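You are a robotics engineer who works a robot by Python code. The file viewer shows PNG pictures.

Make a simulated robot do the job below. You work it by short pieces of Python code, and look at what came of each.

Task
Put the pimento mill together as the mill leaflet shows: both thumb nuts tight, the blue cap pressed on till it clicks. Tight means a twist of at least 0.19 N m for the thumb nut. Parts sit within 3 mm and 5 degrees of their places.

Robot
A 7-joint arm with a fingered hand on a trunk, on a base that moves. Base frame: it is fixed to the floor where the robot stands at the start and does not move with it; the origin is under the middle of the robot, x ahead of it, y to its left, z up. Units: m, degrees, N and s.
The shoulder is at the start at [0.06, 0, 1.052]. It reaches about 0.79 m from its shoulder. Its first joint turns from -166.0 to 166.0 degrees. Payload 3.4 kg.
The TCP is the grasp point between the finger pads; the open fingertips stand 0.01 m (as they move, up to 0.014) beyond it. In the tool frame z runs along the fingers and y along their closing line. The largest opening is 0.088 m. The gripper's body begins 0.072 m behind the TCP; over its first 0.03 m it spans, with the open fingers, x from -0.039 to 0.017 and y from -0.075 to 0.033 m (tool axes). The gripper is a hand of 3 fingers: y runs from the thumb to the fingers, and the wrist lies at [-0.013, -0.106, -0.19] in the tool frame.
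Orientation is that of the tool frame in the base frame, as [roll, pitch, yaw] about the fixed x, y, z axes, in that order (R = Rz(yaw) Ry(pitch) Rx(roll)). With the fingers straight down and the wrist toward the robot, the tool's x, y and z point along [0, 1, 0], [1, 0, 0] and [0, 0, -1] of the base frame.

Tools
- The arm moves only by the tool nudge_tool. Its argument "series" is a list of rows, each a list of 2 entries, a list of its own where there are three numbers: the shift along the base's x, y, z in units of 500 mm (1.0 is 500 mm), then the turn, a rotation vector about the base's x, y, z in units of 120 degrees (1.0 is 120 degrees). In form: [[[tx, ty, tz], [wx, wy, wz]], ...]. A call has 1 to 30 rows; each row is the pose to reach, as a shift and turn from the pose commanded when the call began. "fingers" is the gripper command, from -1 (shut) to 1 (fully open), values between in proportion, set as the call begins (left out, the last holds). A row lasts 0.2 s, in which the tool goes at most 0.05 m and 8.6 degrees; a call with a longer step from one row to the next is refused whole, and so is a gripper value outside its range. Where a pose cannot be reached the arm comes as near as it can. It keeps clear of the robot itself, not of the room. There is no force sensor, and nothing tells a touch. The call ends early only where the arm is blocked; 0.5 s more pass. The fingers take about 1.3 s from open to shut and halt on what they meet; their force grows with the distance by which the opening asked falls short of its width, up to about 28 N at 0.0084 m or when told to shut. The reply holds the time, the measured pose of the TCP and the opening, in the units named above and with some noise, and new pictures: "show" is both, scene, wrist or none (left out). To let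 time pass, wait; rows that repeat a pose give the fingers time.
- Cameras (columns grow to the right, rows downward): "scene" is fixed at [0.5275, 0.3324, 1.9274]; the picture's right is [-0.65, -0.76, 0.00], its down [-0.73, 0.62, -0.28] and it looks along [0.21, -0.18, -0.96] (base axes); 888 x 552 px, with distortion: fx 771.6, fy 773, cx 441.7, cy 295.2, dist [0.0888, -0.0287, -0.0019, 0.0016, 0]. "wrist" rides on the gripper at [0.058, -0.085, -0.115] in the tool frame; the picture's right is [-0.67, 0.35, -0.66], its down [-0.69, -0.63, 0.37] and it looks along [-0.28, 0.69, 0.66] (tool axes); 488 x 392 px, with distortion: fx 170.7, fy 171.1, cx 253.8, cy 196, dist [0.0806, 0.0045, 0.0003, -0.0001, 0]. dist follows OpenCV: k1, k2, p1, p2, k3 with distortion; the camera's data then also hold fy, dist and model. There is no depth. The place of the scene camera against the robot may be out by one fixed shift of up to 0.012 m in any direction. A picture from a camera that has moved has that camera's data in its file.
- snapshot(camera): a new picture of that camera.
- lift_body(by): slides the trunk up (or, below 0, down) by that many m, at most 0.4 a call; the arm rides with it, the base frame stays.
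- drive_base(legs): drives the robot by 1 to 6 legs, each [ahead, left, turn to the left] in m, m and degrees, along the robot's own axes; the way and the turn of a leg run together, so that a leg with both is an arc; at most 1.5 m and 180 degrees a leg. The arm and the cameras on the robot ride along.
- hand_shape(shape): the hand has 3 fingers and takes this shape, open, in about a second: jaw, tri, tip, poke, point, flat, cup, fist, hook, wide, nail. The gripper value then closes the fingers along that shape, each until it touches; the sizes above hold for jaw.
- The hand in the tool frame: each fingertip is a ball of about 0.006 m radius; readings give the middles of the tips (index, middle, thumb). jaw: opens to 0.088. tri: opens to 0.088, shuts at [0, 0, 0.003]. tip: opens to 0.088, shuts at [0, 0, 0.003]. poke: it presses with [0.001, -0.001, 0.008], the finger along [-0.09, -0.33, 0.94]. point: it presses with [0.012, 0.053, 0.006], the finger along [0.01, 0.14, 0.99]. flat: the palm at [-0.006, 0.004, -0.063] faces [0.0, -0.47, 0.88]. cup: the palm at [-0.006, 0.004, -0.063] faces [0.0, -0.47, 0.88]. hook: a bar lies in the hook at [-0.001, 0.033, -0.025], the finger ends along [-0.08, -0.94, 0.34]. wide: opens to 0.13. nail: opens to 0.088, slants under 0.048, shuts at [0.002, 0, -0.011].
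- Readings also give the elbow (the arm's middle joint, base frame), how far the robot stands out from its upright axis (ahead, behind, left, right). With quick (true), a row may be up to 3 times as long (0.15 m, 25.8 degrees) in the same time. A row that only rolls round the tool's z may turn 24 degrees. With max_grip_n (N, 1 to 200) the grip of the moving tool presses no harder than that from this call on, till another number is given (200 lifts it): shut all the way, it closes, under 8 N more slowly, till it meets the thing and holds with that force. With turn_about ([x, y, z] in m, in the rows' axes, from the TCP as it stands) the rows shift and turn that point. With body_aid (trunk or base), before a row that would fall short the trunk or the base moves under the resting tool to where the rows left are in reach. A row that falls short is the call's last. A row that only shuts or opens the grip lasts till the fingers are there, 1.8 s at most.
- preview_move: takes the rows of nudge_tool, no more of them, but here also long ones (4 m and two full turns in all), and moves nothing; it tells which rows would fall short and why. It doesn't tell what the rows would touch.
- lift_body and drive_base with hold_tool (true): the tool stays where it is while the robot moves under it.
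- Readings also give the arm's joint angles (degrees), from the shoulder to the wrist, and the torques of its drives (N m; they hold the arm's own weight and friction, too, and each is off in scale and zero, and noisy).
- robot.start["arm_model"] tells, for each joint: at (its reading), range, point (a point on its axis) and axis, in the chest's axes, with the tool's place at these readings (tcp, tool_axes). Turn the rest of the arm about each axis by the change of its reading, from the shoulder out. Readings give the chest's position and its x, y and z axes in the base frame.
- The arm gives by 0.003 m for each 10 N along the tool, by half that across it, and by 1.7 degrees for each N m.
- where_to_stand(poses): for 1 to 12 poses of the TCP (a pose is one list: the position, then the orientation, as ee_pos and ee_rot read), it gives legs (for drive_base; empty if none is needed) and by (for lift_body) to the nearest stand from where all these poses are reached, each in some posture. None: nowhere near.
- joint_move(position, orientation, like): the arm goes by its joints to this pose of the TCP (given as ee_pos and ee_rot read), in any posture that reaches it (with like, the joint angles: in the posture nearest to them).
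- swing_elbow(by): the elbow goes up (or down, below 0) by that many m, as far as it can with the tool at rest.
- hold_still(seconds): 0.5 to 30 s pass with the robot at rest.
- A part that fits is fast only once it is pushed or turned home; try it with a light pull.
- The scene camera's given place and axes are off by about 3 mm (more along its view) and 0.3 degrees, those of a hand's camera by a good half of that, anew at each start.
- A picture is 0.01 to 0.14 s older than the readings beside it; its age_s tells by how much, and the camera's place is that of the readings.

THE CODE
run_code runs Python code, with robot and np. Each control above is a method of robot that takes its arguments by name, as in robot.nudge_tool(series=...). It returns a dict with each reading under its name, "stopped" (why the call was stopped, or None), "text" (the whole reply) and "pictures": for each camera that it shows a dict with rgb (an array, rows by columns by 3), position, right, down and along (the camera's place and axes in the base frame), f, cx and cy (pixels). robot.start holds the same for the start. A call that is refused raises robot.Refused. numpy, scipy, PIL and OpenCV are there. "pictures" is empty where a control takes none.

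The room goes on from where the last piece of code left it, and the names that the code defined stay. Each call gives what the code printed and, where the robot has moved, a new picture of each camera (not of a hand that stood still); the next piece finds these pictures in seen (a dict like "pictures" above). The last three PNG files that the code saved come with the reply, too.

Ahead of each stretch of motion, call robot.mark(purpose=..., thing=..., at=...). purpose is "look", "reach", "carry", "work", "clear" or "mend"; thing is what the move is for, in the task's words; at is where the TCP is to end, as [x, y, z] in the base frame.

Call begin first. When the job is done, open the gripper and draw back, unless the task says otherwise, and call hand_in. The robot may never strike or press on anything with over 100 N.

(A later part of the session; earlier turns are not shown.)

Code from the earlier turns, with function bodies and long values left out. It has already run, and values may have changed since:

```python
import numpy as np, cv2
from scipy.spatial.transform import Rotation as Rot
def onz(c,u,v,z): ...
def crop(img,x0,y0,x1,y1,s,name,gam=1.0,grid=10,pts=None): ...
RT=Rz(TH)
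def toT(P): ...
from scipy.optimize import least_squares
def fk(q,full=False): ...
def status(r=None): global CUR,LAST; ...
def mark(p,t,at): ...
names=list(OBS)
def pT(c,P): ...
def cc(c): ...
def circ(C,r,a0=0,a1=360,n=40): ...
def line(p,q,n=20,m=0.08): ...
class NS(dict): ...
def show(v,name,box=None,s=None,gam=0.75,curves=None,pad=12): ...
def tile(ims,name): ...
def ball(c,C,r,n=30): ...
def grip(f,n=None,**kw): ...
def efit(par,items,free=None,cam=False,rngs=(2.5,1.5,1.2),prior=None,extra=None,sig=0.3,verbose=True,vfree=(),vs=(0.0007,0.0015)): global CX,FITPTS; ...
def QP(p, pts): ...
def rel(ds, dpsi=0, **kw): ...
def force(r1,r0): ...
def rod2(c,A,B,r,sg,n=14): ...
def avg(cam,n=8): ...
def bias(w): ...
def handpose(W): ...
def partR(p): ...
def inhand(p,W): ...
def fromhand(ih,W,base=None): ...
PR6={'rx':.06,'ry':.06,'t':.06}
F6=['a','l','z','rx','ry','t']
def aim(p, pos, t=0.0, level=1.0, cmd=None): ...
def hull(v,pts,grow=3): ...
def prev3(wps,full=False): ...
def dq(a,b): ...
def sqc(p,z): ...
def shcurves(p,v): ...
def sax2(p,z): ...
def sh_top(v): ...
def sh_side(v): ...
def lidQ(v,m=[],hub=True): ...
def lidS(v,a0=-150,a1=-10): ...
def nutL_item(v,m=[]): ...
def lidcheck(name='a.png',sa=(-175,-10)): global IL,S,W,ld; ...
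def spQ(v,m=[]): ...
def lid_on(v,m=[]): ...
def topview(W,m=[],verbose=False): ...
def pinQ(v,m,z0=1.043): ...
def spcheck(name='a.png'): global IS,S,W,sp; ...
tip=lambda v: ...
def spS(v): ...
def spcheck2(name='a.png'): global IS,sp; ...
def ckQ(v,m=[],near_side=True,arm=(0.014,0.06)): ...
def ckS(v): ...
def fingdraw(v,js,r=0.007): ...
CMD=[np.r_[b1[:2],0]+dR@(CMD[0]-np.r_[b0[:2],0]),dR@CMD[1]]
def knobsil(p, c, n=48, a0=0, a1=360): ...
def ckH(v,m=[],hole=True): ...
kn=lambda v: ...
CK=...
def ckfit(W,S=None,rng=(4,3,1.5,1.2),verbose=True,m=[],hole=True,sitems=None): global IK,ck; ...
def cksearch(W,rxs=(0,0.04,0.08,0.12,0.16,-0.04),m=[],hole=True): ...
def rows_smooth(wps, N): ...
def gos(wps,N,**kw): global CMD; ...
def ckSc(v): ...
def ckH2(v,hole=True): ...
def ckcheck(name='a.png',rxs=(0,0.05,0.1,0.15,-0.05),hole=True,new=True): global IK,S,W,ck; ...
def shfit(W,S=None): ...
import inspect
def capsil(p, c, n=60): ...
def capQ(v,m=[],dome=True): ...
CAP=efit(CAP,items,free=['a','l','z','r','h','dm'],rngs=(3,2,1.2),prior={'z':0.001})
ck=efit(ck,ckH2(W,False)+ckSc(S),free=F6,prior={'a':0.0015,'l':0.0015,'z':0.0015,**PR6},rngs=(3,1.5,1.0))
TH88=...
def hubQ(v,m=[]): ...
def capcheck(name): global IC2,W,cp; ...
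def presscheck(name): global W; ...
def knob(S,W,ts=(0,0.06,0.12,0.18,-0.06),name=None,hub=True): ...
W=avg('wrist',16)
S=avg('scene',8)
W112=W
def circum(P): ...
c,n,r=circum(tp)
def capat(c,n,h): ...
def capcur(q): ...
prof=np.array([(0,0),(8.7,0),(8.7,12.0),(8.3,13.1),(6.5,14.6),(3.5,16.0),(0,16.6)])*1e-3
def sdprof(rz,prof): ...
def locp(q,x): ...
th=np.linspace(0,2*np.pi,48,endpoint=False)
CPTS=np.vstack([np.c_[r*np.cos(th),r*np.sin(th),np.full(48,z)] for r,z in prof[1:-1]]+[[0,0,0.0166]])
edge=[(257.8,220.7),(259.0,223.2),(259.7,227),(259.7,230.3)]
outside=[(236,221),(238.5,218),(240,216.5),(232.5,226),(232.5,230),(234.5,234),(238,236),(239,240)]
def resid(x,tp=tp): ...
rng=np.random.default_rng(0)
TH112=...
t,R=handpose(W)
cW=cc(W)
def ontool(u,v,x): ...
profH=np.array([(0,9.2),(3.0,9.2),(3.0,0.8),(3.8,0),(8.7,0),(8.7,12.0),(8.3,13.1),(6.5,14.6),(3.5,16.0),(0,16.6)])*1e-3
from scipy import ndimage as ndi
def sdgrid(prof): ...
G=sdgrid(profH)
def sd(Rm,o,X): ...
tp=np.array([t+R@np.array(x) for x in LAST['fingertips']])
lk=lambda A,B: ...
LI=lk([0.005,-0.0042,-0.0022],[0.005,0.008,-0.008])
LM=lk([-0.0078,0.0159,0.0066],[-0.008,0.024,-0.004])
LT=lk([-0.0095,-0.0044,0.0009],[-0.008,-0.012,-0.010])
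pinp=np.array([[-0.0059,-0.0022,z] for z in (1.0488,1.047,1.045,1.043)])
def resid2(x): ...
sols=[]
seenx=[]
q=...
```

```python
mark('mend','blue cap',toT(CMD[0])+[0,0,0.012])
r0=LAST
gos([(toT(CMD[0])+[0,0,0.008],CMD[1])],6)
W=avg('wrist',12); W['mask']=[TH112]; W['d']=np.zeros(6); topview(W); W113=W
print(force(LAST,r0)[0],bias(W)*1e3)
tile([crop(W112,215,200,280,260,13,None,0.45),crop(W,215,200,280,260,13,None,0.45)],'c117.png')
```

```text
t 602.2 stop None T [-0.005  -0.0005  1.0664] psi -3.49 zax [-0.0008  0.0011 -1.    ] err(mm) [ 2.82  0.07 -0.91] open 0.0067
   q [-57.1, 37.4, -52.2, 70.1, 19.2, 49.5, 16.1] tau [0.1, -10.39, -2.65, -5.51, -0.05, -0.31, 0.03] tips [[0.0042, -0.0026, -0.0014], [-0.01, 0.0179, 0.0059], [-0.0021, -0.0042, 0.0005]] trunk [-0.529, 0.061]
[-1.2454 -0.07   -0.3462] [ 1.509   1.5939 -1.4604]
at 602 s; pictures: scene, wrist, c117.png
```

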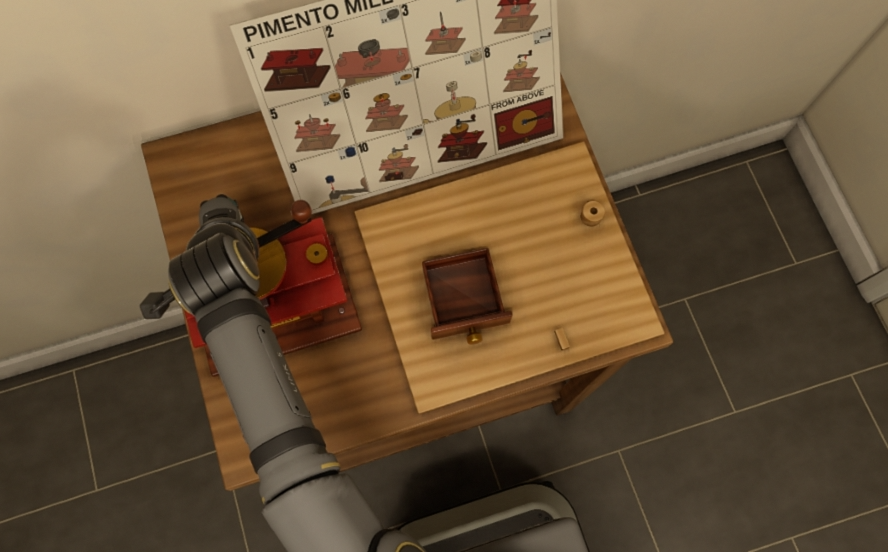

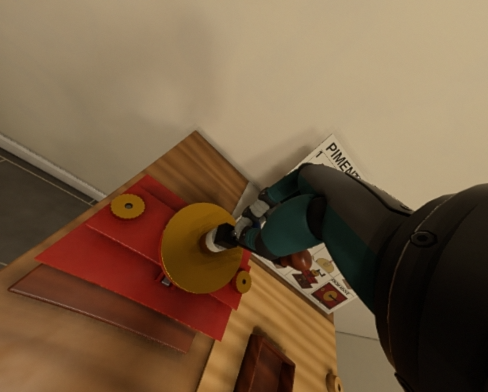

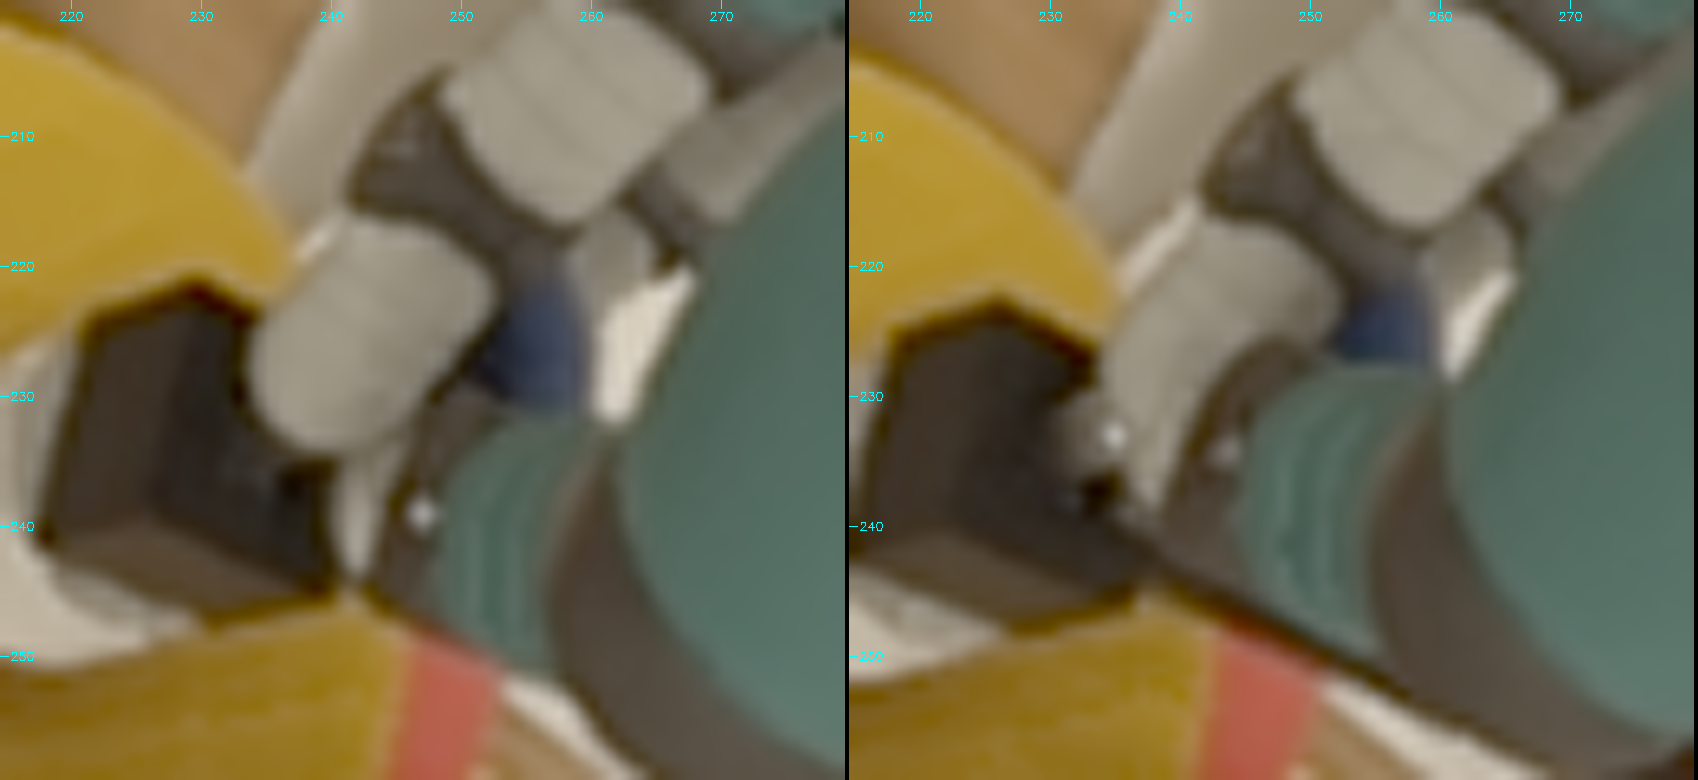

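```python
def rotw(rx=0,ry=0,dz=0,about=None,shift=(0,0,0)):
    # pose after turning the hand by world (T) angles in degrees about a tool-frame point
    cp_,cR=toT(CMD[0]),CMD[1]; D=Rot.from_rotvec(np.radians([0,0,dz])).as_matrix()@Rot.from_rotvec(np.radians([rx,ry,0])).as_matrix()
    o=cp_+RT.T@cR@np.array(about if about is not None else [0,0,0.]); return o+D@(cp_-o)+shift, RT@D@RT.T@cR
w=rotw(-23,0,0,[-0.006,0.007,0.003],(0,0,0.004)); print(w[0],prev3([w]))
gos([w],10)
W=avg('wrist',12); S=avg('scene',16); W['mask']=[TH112]; W['d']=np.zeros(6); topview(W); W114,S114=W,S
tile([crop(W,215,200,280,260,13,None,0.45),crop(S,210,215,265,270,15,None,0.6,grid=5)],'c118.png')
```

```text
[-0.0078  0.0001  1.0686] every row is in reach
t 604.7 stop None T [-0.0058  0.0019  1.0671] psi -3.24 zax [ 0.0001 -0.393  -0.9195] err(mm) [ 1.95  1.82 -1.44] open 0.0072
   q [-60.1, 49.9, -57.9, 55.9, 6.4, 62.0, 19.4] tau [-0.26, -11.44, -3.28, -4.34, -0.32, -0.28, 0.11] tips [[0.004, -0.0005, -0.0002], [-0.0116, 0.0168, 0.0048], [-0.0017, -0.004, -0.0006]] trunk [-0.529, 0.061]
at 605 s; pictures: scene, wrist, c118.png
```

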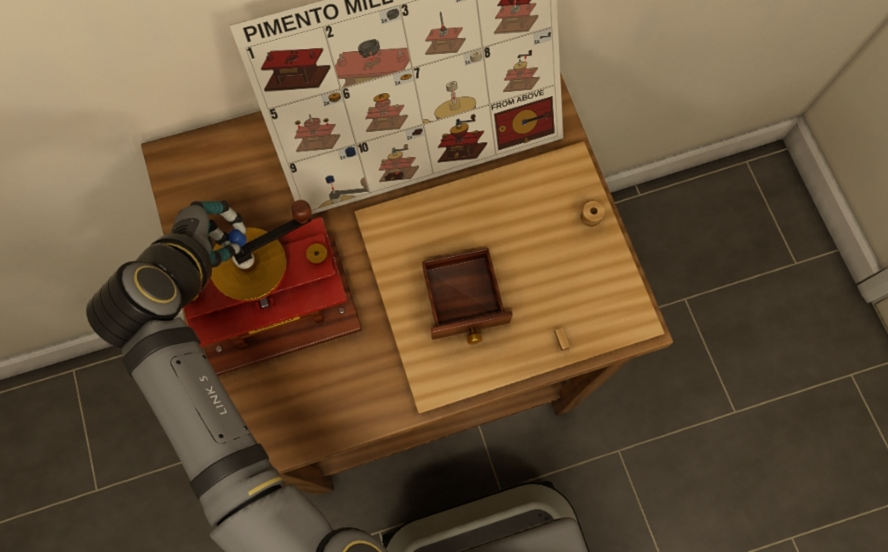

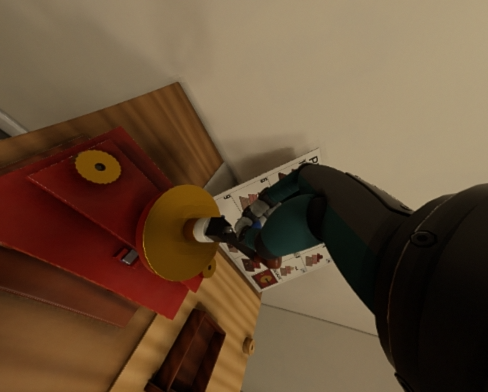

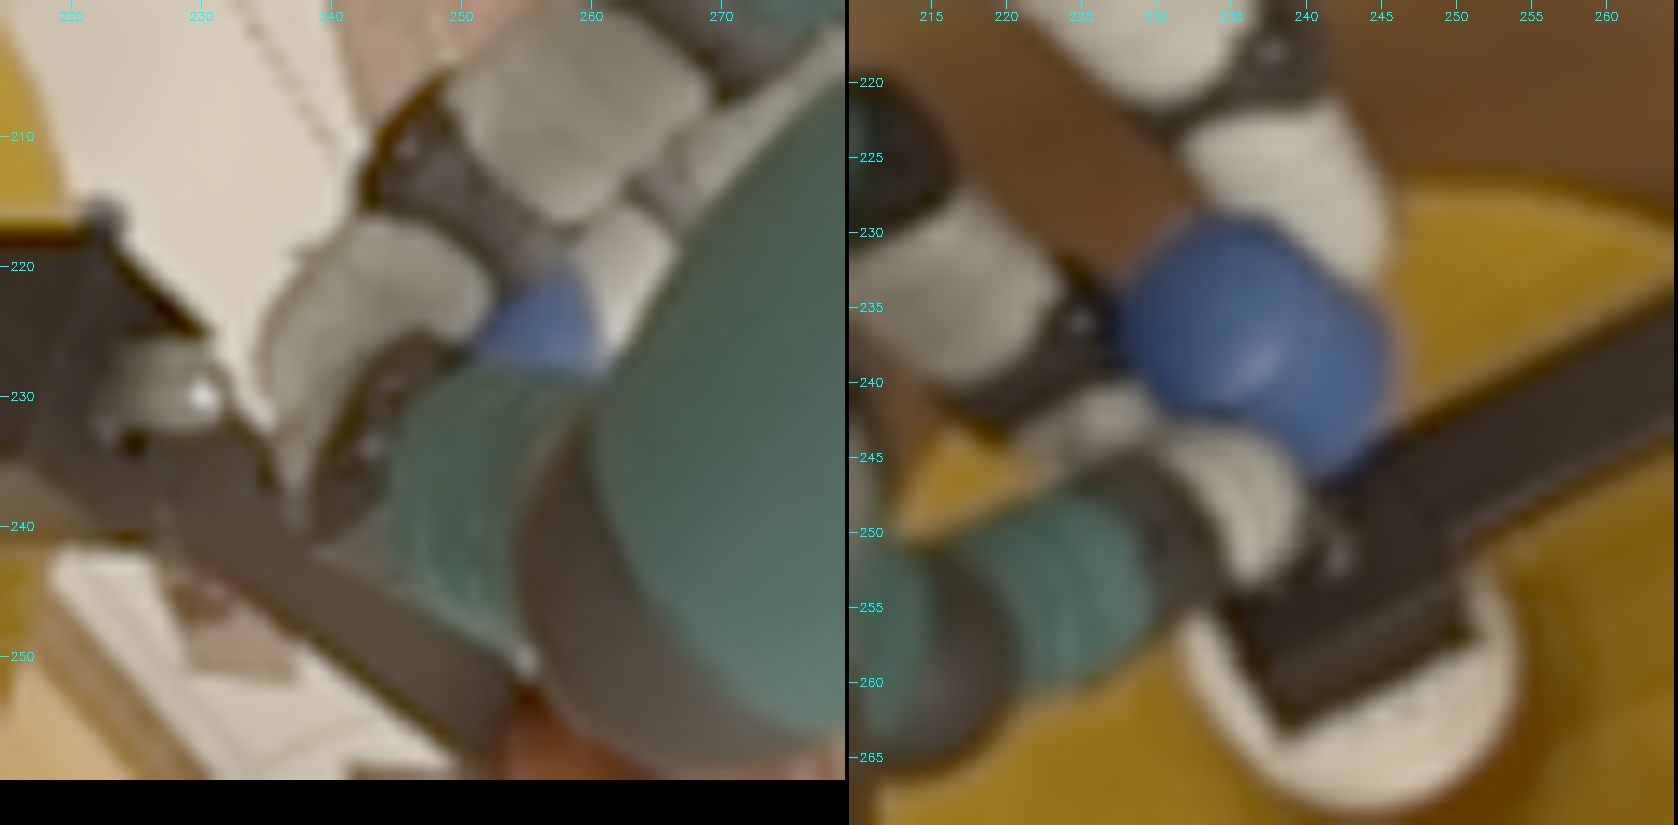

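```python
t,R=handpose(W); cW=cc(W); cS=cc(S)
tp=np.array([t+R@np.array(x) for x in LAST['fingertips']]); print(tp)
imS=S['rgb'].astype(float); VS=dict(S); VS['rgb']=np.repeat((np.clip((imS[...,2]+3)/(imS[...,0]+3)-0.4,0,1.8)/1.8*255)[...,None],3,2)
def hullc(q,c,n=70):
    P=QP(q,CPTS2); uv=pT(c,P).astype(np.float32); idx=cv2.convexHull(uv,returnPoints=False)[:,0]; P=P[np.r_[idx,idx[0]]]; uv=uv[np.r_[idx,idx[0]]].astype(float)
    # resample by angle about the projected middle
    m=pT(c,QP(q,np.array([[0,0,0.008]])))[0]; an=np.arctan2(uv[:-1,1]-m[1],uv[:-1,0]-m[0]); o=np.argsort(an); an=an[o]; Pp=P[:-1][o]; U=uv[:-1][o]
    an=np.r_[an[-1]-2*np.pi,an,an[0]+2*np.pi]; Pp=np.vstack([Pp[-1],Pp,Pp[0]]); U=np.vstack([U[-1],U,U[0]]); out=[]
    for a_ in np.linspace(-np.pi,np.pi,n,endpoint=False):
        k=np.searchsorted(an,a_)-1; d=np.array([np.cos(a_),np.sin(a_)]); A=U[k]-m; B=U[k+1]-m; cr=lambda u,v:u[0]*v[1]-u[1]*v[0]
        s=cr(A,d)/(cr(A,d)-cr(B,d)+1e-12); out.append(Pp[k]+(Pp[k+1]-Pp[k])*s)
    return np.array(out)
th=np.linspace(0,2*np.pi,72,endpoint=False); pr2=np.array([(8.7,0),(8.7,12.0),(8.4,13.0),(7.5,13.8),(6.5,14.5),(5,15.35),(3.5,16.0),(1.8,16.45)])*1e-3
CPTS2=np.vstack([np.c_[r*np.cos(th),r*np.sin(th),np.full(72,z)] for r,z in pr2]+[[0,0,0.0166]])
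mS=[np.array([(228,241),(234,240.5),(239,243),(241,247),(238,256),(225,250)],float)]
mW=[np.array([(230,210),(257,215),(257.5,219),(254,224),(262,228),(262,250),(230,250)],float)]
W['mask']=mW; S['mask']=[]
def contact(p,cx): 
    Rm=partR(p); o=np.array([p.a,p.l,p.z])*1e3; return (sd(Rm,o,tp[1:])-4.0)/0.8
q0=NS(CAP); o=tp[1:].mean(0)+[0,-0.003,-0.006]; q0.update(a=o[0],l=o[1],z=o[2],rx=-0.4,ry=0.0,t=0)
its=[(S,lambda p,c:hullc(p,c),{'mask':mS,'minG':2}),(W,lambda p,c:hullc(p,c),{'minG':2})]
cp=efit(q0,its,free=['a','l','z','rx','ry'],prior={'rx':0.5,'ry':0.5},extra=contact,rngs=(4,3,2,1.2))
print(np.degrees([cp.rx,cp.ry]),[np.round(locp(cp,p)*1e3,1).tolist() for p in tp])
tile([show(W,None,(230,205,275,250),16,0.45),show(S,None,(218,220,256,256),20,0.6),show(S,None,(218,220,256,256),20,0.6,curves=capcur(cp))],'c119.png')
```

```text
[[-0.0068  0.0057  1.0663]
 [ 0.0095 -0.0116  1.0682]
 [-0.0106  0.0008  1.0688]]
cost 14.0 a=-0.0008(0.57) l=-0.0075(0.29) z=1.0624(0.35) rx=-0.2033(40.75) ry=0.2179(75.30)
res 0:51/0.04/0.30 1:11/0.01/0.58
[-11.6499  12.4835] [[14.1, 5.1], [10.4, 7.0], [13.2, 5.7]]
at 605 s; pictures: none, as the robot has not moved
```

```python
import os,time
tile([show(W,None,(230,205,275,250),14,0.45),show(S,None,(218,220,256,256),17,0.6),show(S,None,(218,220,256,256),17,0.6,curves=capcur(cp))],'fit120.png')
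print(os.getcwd(),os.path.getsize('fit120.png'))
```

```text
/workdir/runs/start0 416495
at 605 s; pictures: fit120.png
```

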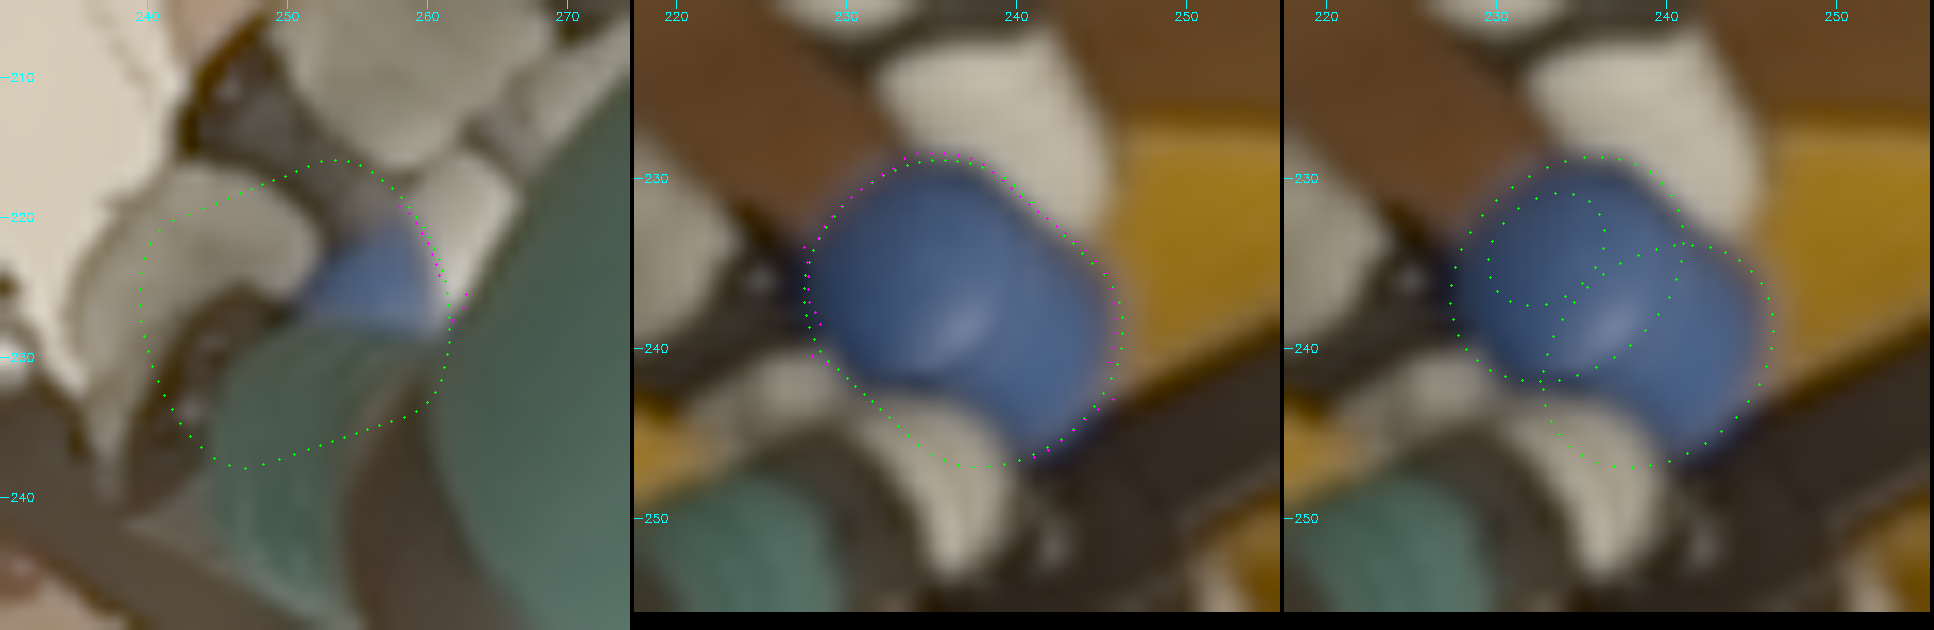

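```python
def hubfit(W,S,q0,name=None,mW=[],mS=[]):
    W['mask']=mW; S['mask']=mS
    q=NS(q0); q.update(pa=q0.a,pl=q0.l+0.0003,pz=1.0488)
    e=lambda A,B:(lambda p,c:QP(p,line(np.array(A)*[p.hb,p.hb,p.hh],np.array(B)*[p.hb,p.hb,p.hh],8,0.12)))
    its=[(W,e(A,B),{'minG':2}) for A,B in [((1,1,0),(1,1,-1)),((1,1,-1),(-1,1,-1)),((-1,1,-1),(-1,-1,-1)),((1,1,0),(1,-1,0))]]
    its+=[(S,e(A,B),{'minG':2}) for A,B in [((-1,1,-1),(-1,-1,-1)),((-1,1,0),(-1,1,-1)),((-1,-1,0),(-1,-1,-1))]]+ckSc(S)
    its+=[(W,lambda p,c,sg=sg:rod2(c,np.array([p.pa,p.pl,1.044]),np.array([p.pa,p.pl,p.pz]),0.0027,sg,6),{'minG':2}) for sg in(1,-1)]
    its+=[(W,lambda p,c:ball(c,np.array([p.pa,p.pl,p.pz]),0.0027,24),{'minG':2,'mask':[hull(W,[circ((q0.a,q0.l,1.043),0.003),circ((q0.a,q0.l,1.0465),0.003)],1.0)],'w':0.5})]
    q=efit(q,its,free=F6+['pa','pl','pz'],prior={'a':0.002,'l':0.002,'z':0.0007,'pz':0.0004,**PR6},extra=lambda p,cx:np.array([p.pa-p.a,p.pl-p.l-0.0003])/0.0005,rngs=(2.5,1.5,1.0))
    print(np.round(np.degrees([q.rx,q.ry,q.t]),1))
    if name: tile([show(W,None,(195,205,255,255),14,0.45),show(S,None,(220,195,330,275),9,0.7)],name)
    return q
ck=q
hb=hubfit(W,S,q,'fit121.png',mW=[np.array([(233,215),(260,205),(270,260),(236,242),(233,230)],float)],mS=[np.array([(215,220),(247,220),(247,244),(240,252),(232,256),(215,260)],float)])
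```

```text
Traceback (most recent call last):
  File "code212", line 15, in <module>
    hb=hubfit(W,S,q,'fit121.png',mW=[np.array([(233,215),(260,205),(270,260),(236,242),(233,230)],float)],mS=[np.array([(215,220),(247,220),(247,244),(240,252),(232,256),(215,260)],float)])
  File "code212", line 10, in hubfit
    q=efit(q,its,free=F6+['pa','pl','pz'],prior={'a':0.002,'l':0.002,'z':0.0007,'pz':0.0004,**PR6},extra=lambda p,cx:np.array([p.pa-p.a,p.pl-p.l-0.0003])/0.0005,rngs=(2.5,1.5,1.0))
  File "code22", line 25, in efit
    uv=pT(cs[id(v)],fn(p,cs[id(v)])); e,n,ok,G=findedge(v,uv,min(rng,o.get('rng',99)),o.get('minG',4),o.get('ch'))
                    ~~^^^^^^^^^^^^^
  File "code212", line 5, in <lambda>
    e=lambda A,B:(lambda p,c:QP(p,line(np.array(A)*[p.hb,p.hb,p.hh],np.array(B)*[p.hb,p.hb,p.hh],8,0.12)))
                                                    ^^^^
KeyError: 'hb'
at 605 s; pictures: none, as the robot has not moved
```

```python
ck=NS(CK); ck.update(a=-0.0060,l=-0.0025,z=1.0420,rx=0.09,ry=0.009,t=0.2646)
hb=hubfit(W,S,ck,'fit122.png',mW=[np.array([(233,215),(260,205),(270,260),(236,242),(233,230)],float)],mS=[np.array([(215,220),(247,220),(247,244),(240,252),(232,256),(215,260)],float)])
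```

```text
cost 26.0 a=-0.0059(0.17) l=-0.0022(0.12) z=1.0437(0.22) rx=0.1131(14.32) ry=0.0236(8.71) t=0.2620(7.27) pa=-0.0057(0.32) pl=-0.0018(0.39) pz=1.0489(0.35)
res 0:8/0.13/0.15 1:8/0.06/0.08 2:8/-0.18/0.07 3:8/-0.27/0.09 4:8/0.52/0.06 5:8/-0.41/0.11 6:7/-0.33/0.05 7:20/0.06/0.06 8:23/-0.00/0.11 9:36/0.06/0.23 10:6/-0.48/0.03 11:6/0.36/0.02 12:12/-0.13/0.50
[ 6.5  1.4 15. ]
at 605 s; pictures: fit122.png
```

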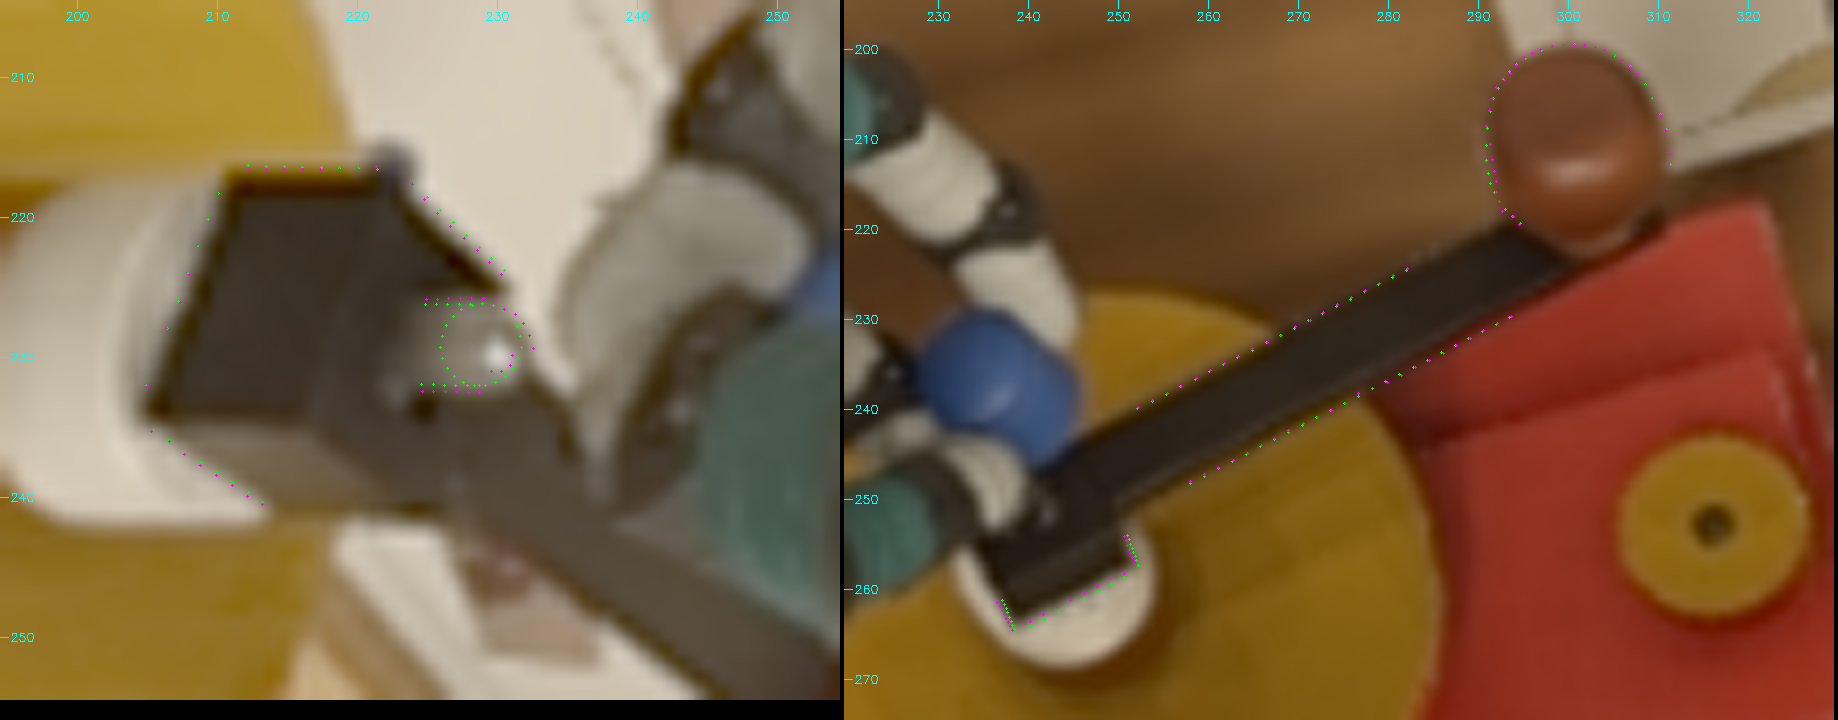

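```python
PIN=np.array([-0.0057,-0.0018,0]); IC=inhand(cp,W)
w=aim(cp,PIN+[0,0,1.0565],np.radians(-8),1.0); print(w[0],prev3([w]))
mark('mend','blue cap',w[0]-[0,0,0.011])
gos([w],8)
def capfit2(name,mS=None,q0=None):
    global W,S,cp,IC,tp
    W=avg('wrist',12); S=avg('scene',16); W['mask']=[TH112]; W['d']=np.zeros(6); topview(W)
    t,R=handpose(W); tp=np.array([t+R@np.array(x) for x in LAST['fingertips']])
    q0=fromhand(IC,W,CAP); print('pred',np.round([q0.a,q0.l,q0.z],4),np.round(np.degrees([q0.rx,q0.ry]),1))
    u=pT(cc(S),tp[2:3])[0]; mS=[u+6.2*np.c_[np.cos(th),np.sin(th)]]
    W['mask']=mW; S['mask']=[]
    its=[(S,lambda p,c:hullc(p,c),{'mask':mS,'minG':2}),(W,lambda p,c:hullc(p,c),{'minG':2})]
    cp=efit(q0,its,free=['a','l','z','rx','ry'],prior={'rx':0.2,'ry':0.2,'a':0.002,'l':0.002,'z':0.002},extra=contact,rngs=(3,2,1.2))
    print(np.degrees([cp.rx,cp.ry]),[np.round(locp(cp,p)*1e3,1).tolist() for p in tp],'bias',np.round(bias(W)*1e3,2))
    tile([show(W,None,(215,205,275,255),12,0.45),show(S,None,(216,222,260,266),14,0.6),crop(S,216,222,260,266,14,None,0.6)],name)
capfit2('fit123.png')
```

```text
[-0.0131  0.0057  1.0624] every row is in reach
t 606.7 stop None T [-0.0109  0.0056  1.0618] psi -12.84 zax [ 0.1715 -0.2301 -0.9579] err(mm) [ 2.16 -0.03 -0.62] open 0.0069
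   q [-73.8, 46.9, -67.0, 74.4, 4.8, 46.0, 38.2] tau [-0.54, -9.61, -4.57, -3.98, -0.22, -0.38, 0.11] tips [[0.0037, -0.0018, -0.0014], [-0.0105, 0.0173, 0.0046], [-0.0017, -0.0034, 0.0006]] trunk [-0.529, 0.061]
pred [-0.0058 -0.0016  1.0556] [-0.2  0.3]
cost 15.7 a=-0.0063(0.39) l=-0.0024(0.21) z=1.0555(0.19) rx=-0.1158(33.06) ry=0.1084(46.80)
res 0:48/0.04/0.37 1:12/0.05/0.56
[-6.6338  6.2115] [[15.2, 7.0], [10.2, 7.6], [12.5, 4.8]] bias [ 1.61  1.98 -1.04]
at 607 s; pictures: scene, wrist, fit123.png
```

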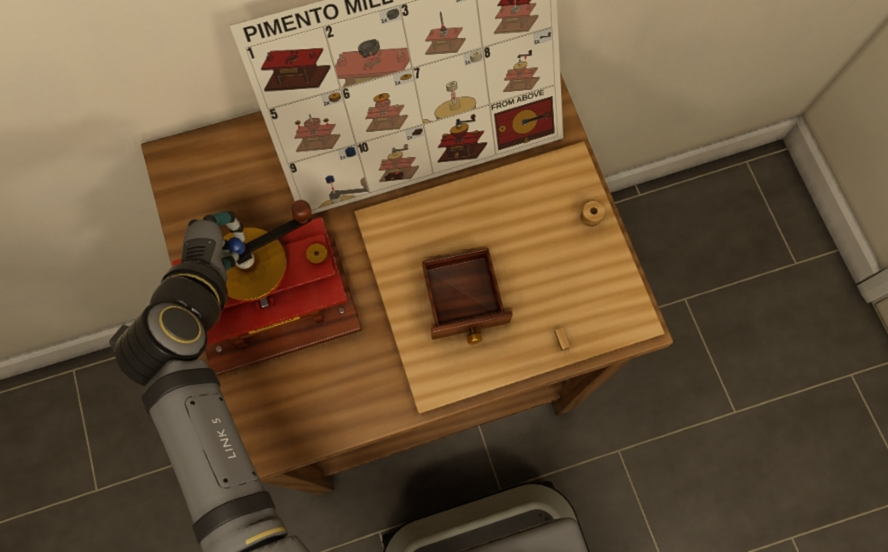

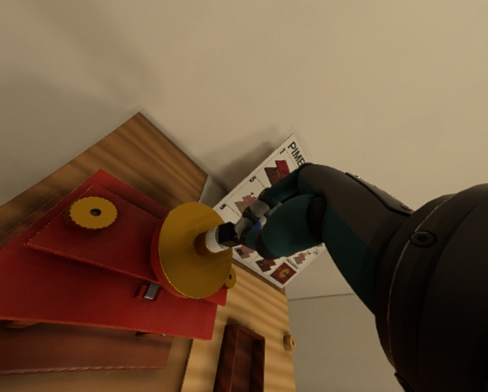

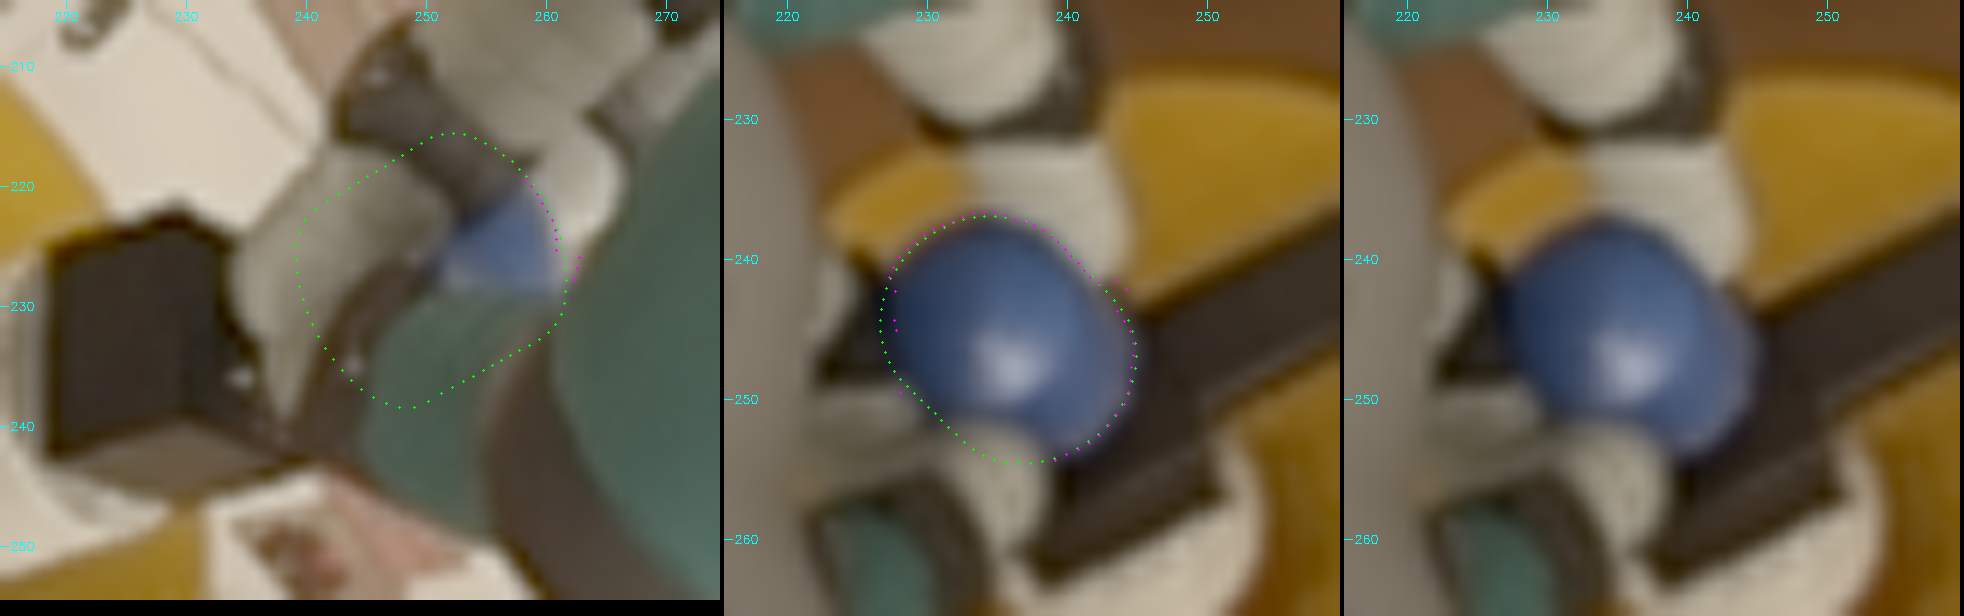

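```python
IC=inhand(cp,W); W123,S123=W,S; RFREE=LAST
w1=aim(cp,PIN+[-0.0002,-0.0002,1.054],0.0+cp.t,0.75); w2=aim(cp,PIN+[-0.0002,-0.0002,1.0462],cp.t,0.75); print(prev3([w1,w2]))
gos([w1,w2],8)
capfit2('fit124.png'); print(force(LAST,RFREE)[0])
```

```text
every row is in reach
t 608.9 stop None T [-0.0109  0.0065  1.0539] psi -14.45 zax [ 0.2533 -0.1425 -0.9568] err(mm) [2.34 1.   0.74] open 0.0043
   q [-78.7, 45.3, -69.7, 83.3, 5.3, 36.2, 43.0] tau [-0.37, -9.61, -3.83, -4.02, -0.12, -0.3, -0.01] tips [[0.006, -0.0051, -0.0012], [-0.0136, 0.0132, 0.004], [-0.0019, -0.0008, 0.0]] trunk [-0.529, 0.061]
pred [-0.0062 -0.002   1.0463] [-1.5  1.4]
cost 11.8 a=-0.0067(0.31) l=-0.0013(0.23) z=1.0467(0.22) rx=0.1029(32.23) ry=-0.2202(31.03)
res 0:42/-0.01/0.20 1:11/0.06/0.35
[  5.8978 -12.6166] [[18.2, 5.2], [9.3, 6.4], [9.4, 6.3]] bias [ 1.33  2.06 -0.62]
Traceback (most recent call last):
  File "code215", line 5, in <module>
    capfit2('fit124.png'); print(force(LAST,RFREE)[0])
                                 ~~~~~^^^^^^^^^^^^
  File "code27", line 9, in force
    p,R,J=jac(np.array(r1['joint angles'])); dt=np.array(r1['joint torques'])-np.array(r0['joint torques'])
          ~~~^^^^^^^^^^^^^^^^^^^^^^^^^^^^^^
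  File "code7", line 17, in jac
    p,R,ps,ax=fk(q,True); return p,R,np.vstack([np.cross(ax,p-ps).T,ax.T])
              ~~^^^^^^^^
  File "code7", line 12, in fk
    Ri=rod(AX[i],np.radians(q[i]-q0[i])); t=t+R@(PT[i]-Ri@PT[i]); R=R@Ri
                                 ~~^^^
KeyError: 0
at 609 s; pictures: scene, wrist, fit124.png
```

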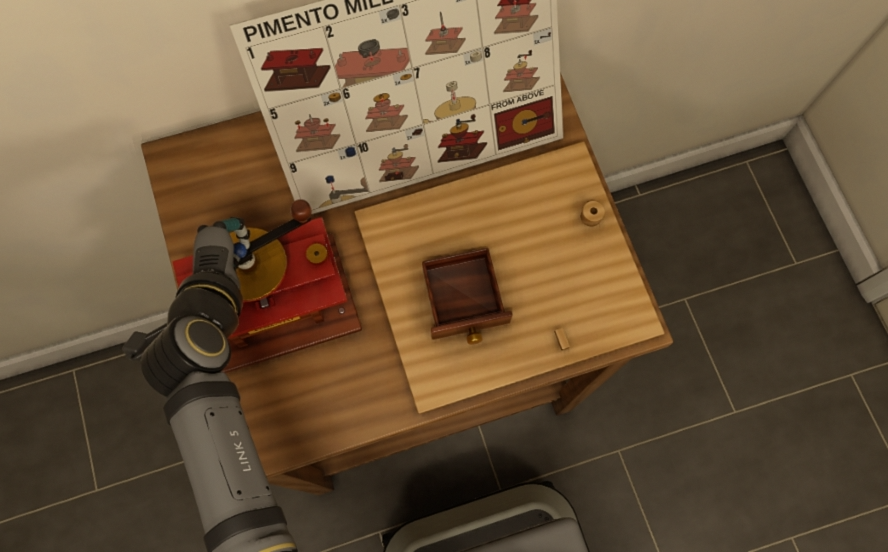

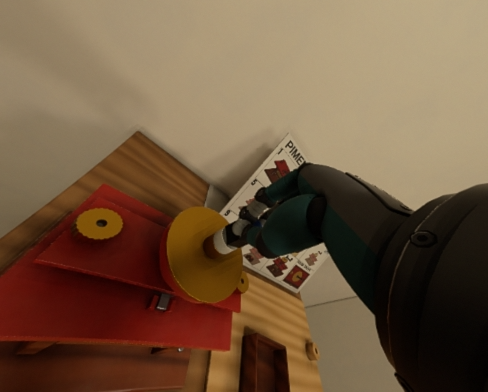

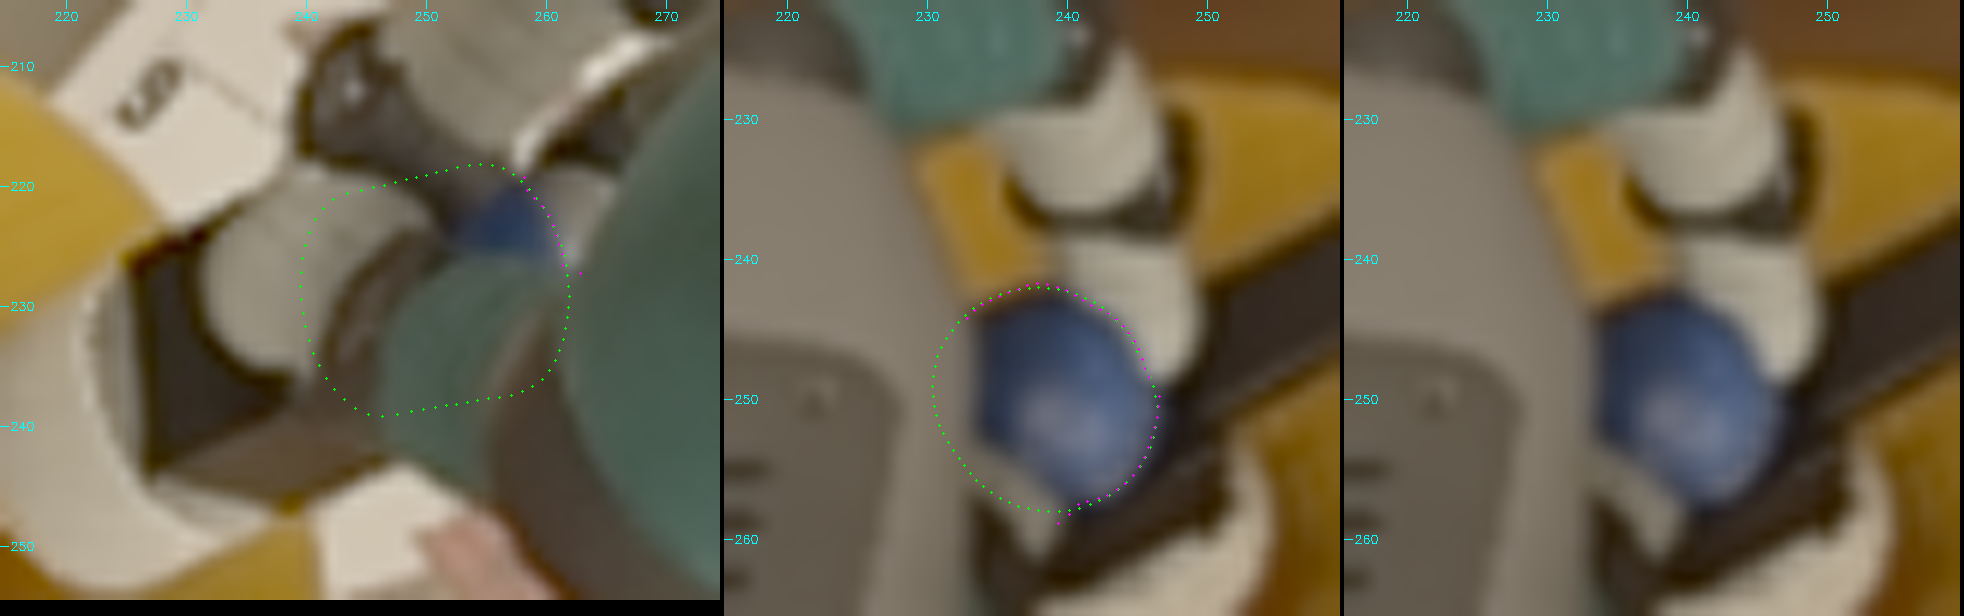

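```python
am=robot.start['arm_model']; print(type(am), list(am.keys()) if isinstance(am,dict) else am[:1])
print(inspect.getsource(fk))
import types
used=set()
for k,f in list(globals().items()):
    if isinstance(f,types.FunctionType) and f.__globals__ is globals() and k not in('resid','resid2','sd','sdprof','locp','hullc','contact','capfit2','ontool','lk','circum','capat','sdgrid','hubfit'):
        def names(co):
            s=set(co.co_names)
            for c_ in co.co_consts:
                if isinstance(c_,types.CodeType): s|=names(c_)
            return s
        for nm in names(f.__code__)&{'q0','t','R','c','n','r','G','th','prof','edge','sd','lk','tp','w','its','hb','gr','gz','im','bl','V','rng','sols','x','x0','s','best','o','f','q','cur','vs','items','cW','cS','mS','mW','VS','rv','b','tg','ov','hov','path','pn','it','cp','Rp','R0','LI','LM','LT','outside','a0','a1','a2','a3','c0','c2','u','uv','ims','v','d','ok','nm','i','ndi','capP','capT','r0','w1','w2','t0'}: used.add((k,nm))
print(sorted(used))
```

```text
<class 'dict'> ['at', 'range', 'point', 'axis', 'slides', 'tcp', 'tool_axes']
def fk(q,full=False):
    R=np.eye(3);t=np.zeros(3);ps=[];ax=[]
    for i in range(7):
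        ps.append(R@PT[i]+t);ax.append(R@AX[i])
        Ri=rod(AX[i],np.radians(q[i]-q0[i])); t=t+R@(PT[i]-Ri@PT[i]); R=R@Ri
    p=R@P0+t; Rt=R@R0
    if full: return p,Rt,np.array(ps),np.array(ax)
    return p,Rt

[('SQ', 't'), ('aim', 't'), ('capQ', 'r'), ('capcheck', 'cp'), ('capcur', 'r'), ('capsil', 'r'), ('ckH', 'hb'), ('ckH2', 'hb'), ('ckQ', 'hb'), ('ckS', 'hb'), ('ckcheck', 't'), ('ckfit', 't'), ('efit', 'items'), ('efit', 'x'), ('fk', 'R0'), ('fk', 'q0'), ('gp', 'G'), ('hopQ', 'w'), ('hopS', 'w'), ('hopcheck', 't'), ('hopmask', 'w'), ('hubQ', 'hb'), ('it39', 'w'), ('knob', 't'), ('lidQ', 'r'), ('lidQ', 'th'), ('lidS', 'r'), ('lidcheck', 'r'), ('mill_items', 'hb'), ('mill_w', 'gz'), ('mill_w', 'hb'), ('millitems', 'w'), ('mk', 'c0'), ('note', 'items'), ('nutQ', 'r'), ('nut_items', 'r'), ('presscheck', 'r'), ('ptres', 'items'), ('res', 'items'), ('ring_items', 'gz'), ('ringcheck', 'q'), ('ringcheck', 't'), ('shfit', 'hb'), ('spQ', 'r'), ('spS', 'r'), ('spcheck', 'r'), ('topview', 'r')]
at 609 s; pictures: none, as the robot has not moved
```

```python
q0=np.array(am['at'],float); R0=np.array(am['tool_axes'],float).T
pp,Rr=fk(np.array(LAST['joint angles'])); C_=np.array(LAST['chest axes']).T
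print(C_@pp+np.array(LAST['chest position']),LAST['ee_pos'],np.round(C_@Rr-Rot.from_euler('xyz',LAST['ee_rot'],degrees=True).as_matrix(),3))
print('F',force(LAST,RFREE)[0])
W124,S124=W,S
mS=[np.array([(215,225),(228,228),(234,243),(234.5,252),(240,256.5),(240,265),(215,265)],float)]
mW2=[np.array([(230,210),(257,215),(257.2,219),(254,223),(262,225),(262,250),(230,250)],float)]
W['mask']=mW2
its=[(S,lambda p,c:hullc(p,c),{'mask':mS,'minG':2}),(W,lambda p,c:hullc(p,c),{'minG':2})]
for z0,pr in ((1.0433,0.03),(1.047,0.03),(1.047,0.3),(1.0433,0.3)):
    k0=NS(CAP); k0.update(a=PIN[0],l=PIN[1],z=z0,rx=0.02,ry=0,t=0)
    k=efit(k0,its,free=['a','l','z','rx','ry'],prior={'rx':pr,'ry':pr,'a':0.002,'l':0.002,'z':0.004},rngs=(3,2,1.2))
    print(np.degrees([k.rx,k.ry]),[np.round(locp(k,p)*1e3,1).tolist() for p in tp])
    if pr==0.03: ims=[show(W,None,(225,205,275,255),12,0.45),show(S,None,(222,228,258,266),16,0.6)]; kk=k
tile(ims+[show(S,None,(222,228,258,266),16,0.6,curves=capcur(kk)+[ball(cc(S),x,0.006) for x in tp[1:]])],'fit125.png')
```

```text
[0.9143 0.3298 1.0539] [0.914, 0.3309, 1.0527] [[ 0.001 -0.001 -0.002]
 [-0.001 -0.002  0.003]
 [ 0.002 -0.003 -0.001]]
F [-0.6875 -0.4836  0.9639]
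cost 11.4 a=-0.0074(0.30) l=-0.0014(0.20) z=1.0467(0.25) rx=0.0145(24.94) ry=-0.0507(26.67)
res 0:37/-0.18/0.39 1:8/0.05/0.20
[ 0.8316 -2.9046] [[17.8, 5.3], [9.5, 6.6], [9.1, 6.0]]
cost 17.9 a=-0.0076(0.28) l=-0.0015(0.19) z=1.0469(0.22) rx=0.0161(20.01) ry=-0.0554(21.31)
res 0:38/-0.17/0.43 1:14/0.09/0.53
[ 0.9199 -3.1724] [[17.9, 5.1], [9.5, 6.4], [9.1, 5.8]]
cost 6.3 a=-0.0066(0.31) l=-0.0014(0.23) z=1.0468(0.21) rx=0.0912(38.08) ry=-0.2262(37.32)
res 0:38/-0.01/0.14 1:14/0.09/0.47
[  5.2225 -12.958 ] [[18.2, 5.4], [9.3, 6.2], [9.4, 6.4]]
cost 2.4 a=-0.0065(0.33) l=-0.0014(0.20) z=1.0466(0.26) rx=0.0932(21.64) ry=-0.2306(39.00)
res 0:38/-0.00/0.14 1:7/0.03/0.17
[  5.3396 -13.2152] [[18.2, 5.6], [9.2, 6.4], [9.5, 6.5]]
at 609 s; pictures: fit125.png
```

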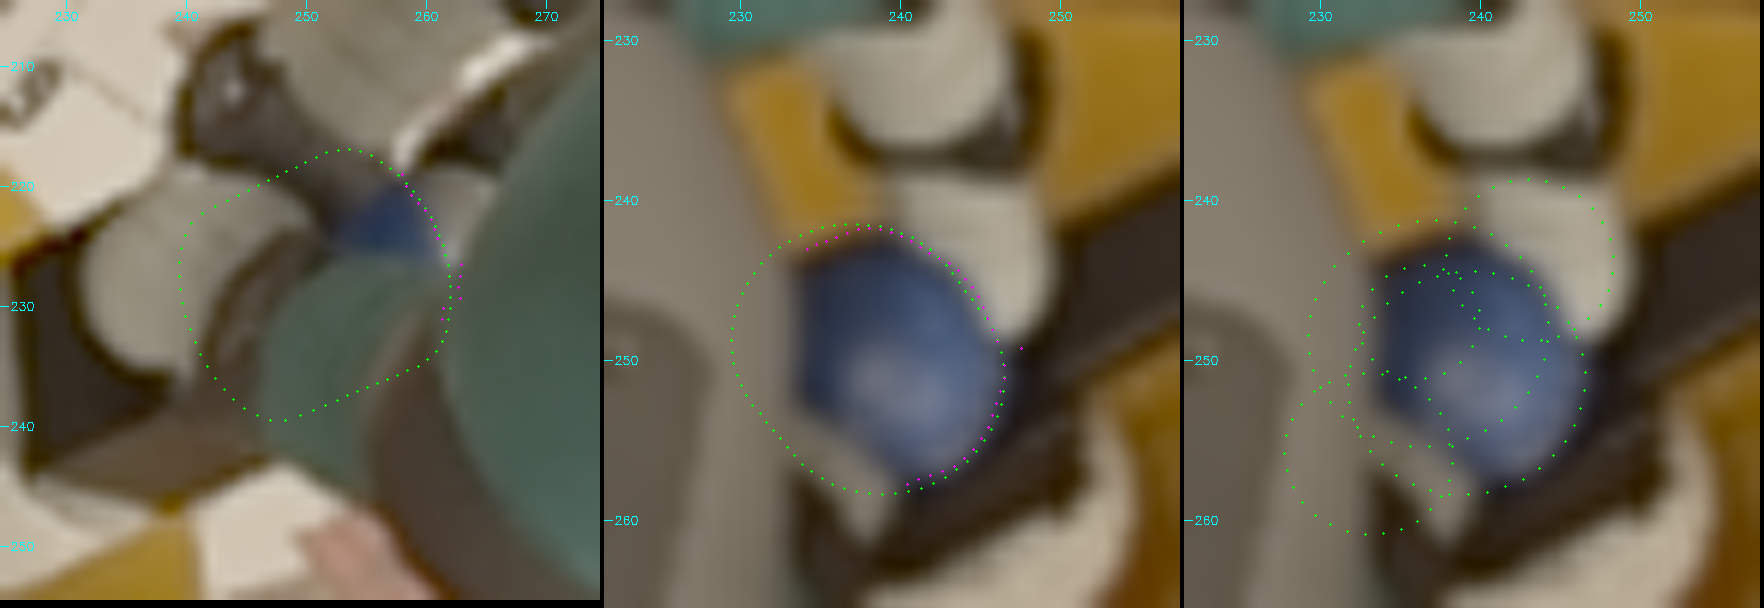

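```python
rel([[0.0005,0,-0.002]],v=0.002)
grip(-0.3)
W=avg('wrist',12); S=avg('scene',12); W['mask']=[TH88]; W['d']=np.zeros(6); topview(W); W126,S126=W,S
k0=NS(CAP); k0.update(a=PIN[0],l=PIN[1],z=1.0435,rx=0.02,ry=0,t=0)
mS=[np.array([(215,225),(228,228),(234,243),(234.5,252),(234,265),(215,265)],float)]
cp=efit(k0,[(S,lambda p,c:hullc(p,c),{'mask':mS,'minG':2}),(W,lambda p,c:hullc(p,c),{'minG':2})],free=['a','l','z','rx','ry'],prior={'rx':0.1,'ry':0.1,'a':0.002,'l':0.002,'z':0.003},rngs=(3,2,1.2))
tile([show(W,None,(215,200,280,260),11,0.5),crop(W,215,200,280,260,11,None,0.5),show(S,None,(222,228,258,266),14,0.6)],'fit126.png')
```

```text
t 609.8 stop None T [-0.0124  0.0056  1.0527] psi -14.60 zax [ 0.2528 -0.145  -0.9566] err(mm) [0.3  0.16 1.5 ] open 0.0041
   q [-78.6, 45.4, -69.6, 83.4, 5.3, 36.0, 43.0] tau [-0.06, -8.23, -3.5, -3.68, -0.04, -0.22, 0.03] tips [[0.005, -0.0057, -0.0016], [-0.0101, 0.0151, 0.0063], [-0.0019, -0.0012, 0.0009]] trunk [-0.529, 0.061]
   moved(mm) [-1.54 -0.84 -1.25]
t 611.6 stop None T [-0.0108  0.008   1.0505] psi -14.49 zax [ 0.2533 -0.1418 -0.9569] err(mm) [ 1.95  2.5  -0.63] open 0.0321
   q [-78.5, 45.6, -69.5, 83.3, 5.4, 36.0, 43.1] tau [0.14, -9.45, -4.74, -4.59, -0.17, -0.37, 0.08] tips [[0.0052, 0.0207, 0.0031], [-0.01, 0.0214, 0.0028], [-0.0002, -0.0217, 0.0023]] trunk [-0.529, 0.061]
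cost 31.7 a=-0.0063(0.21) l=-0.0020(0.19) z=1.0435(0.17) rx=0.0093(27.08) ry=0.0387(26.96)
res 0:43/0.19/0.33 1:62/0.40/0.28
at 612 s; pictures: scene, wrist, fit126.png
```

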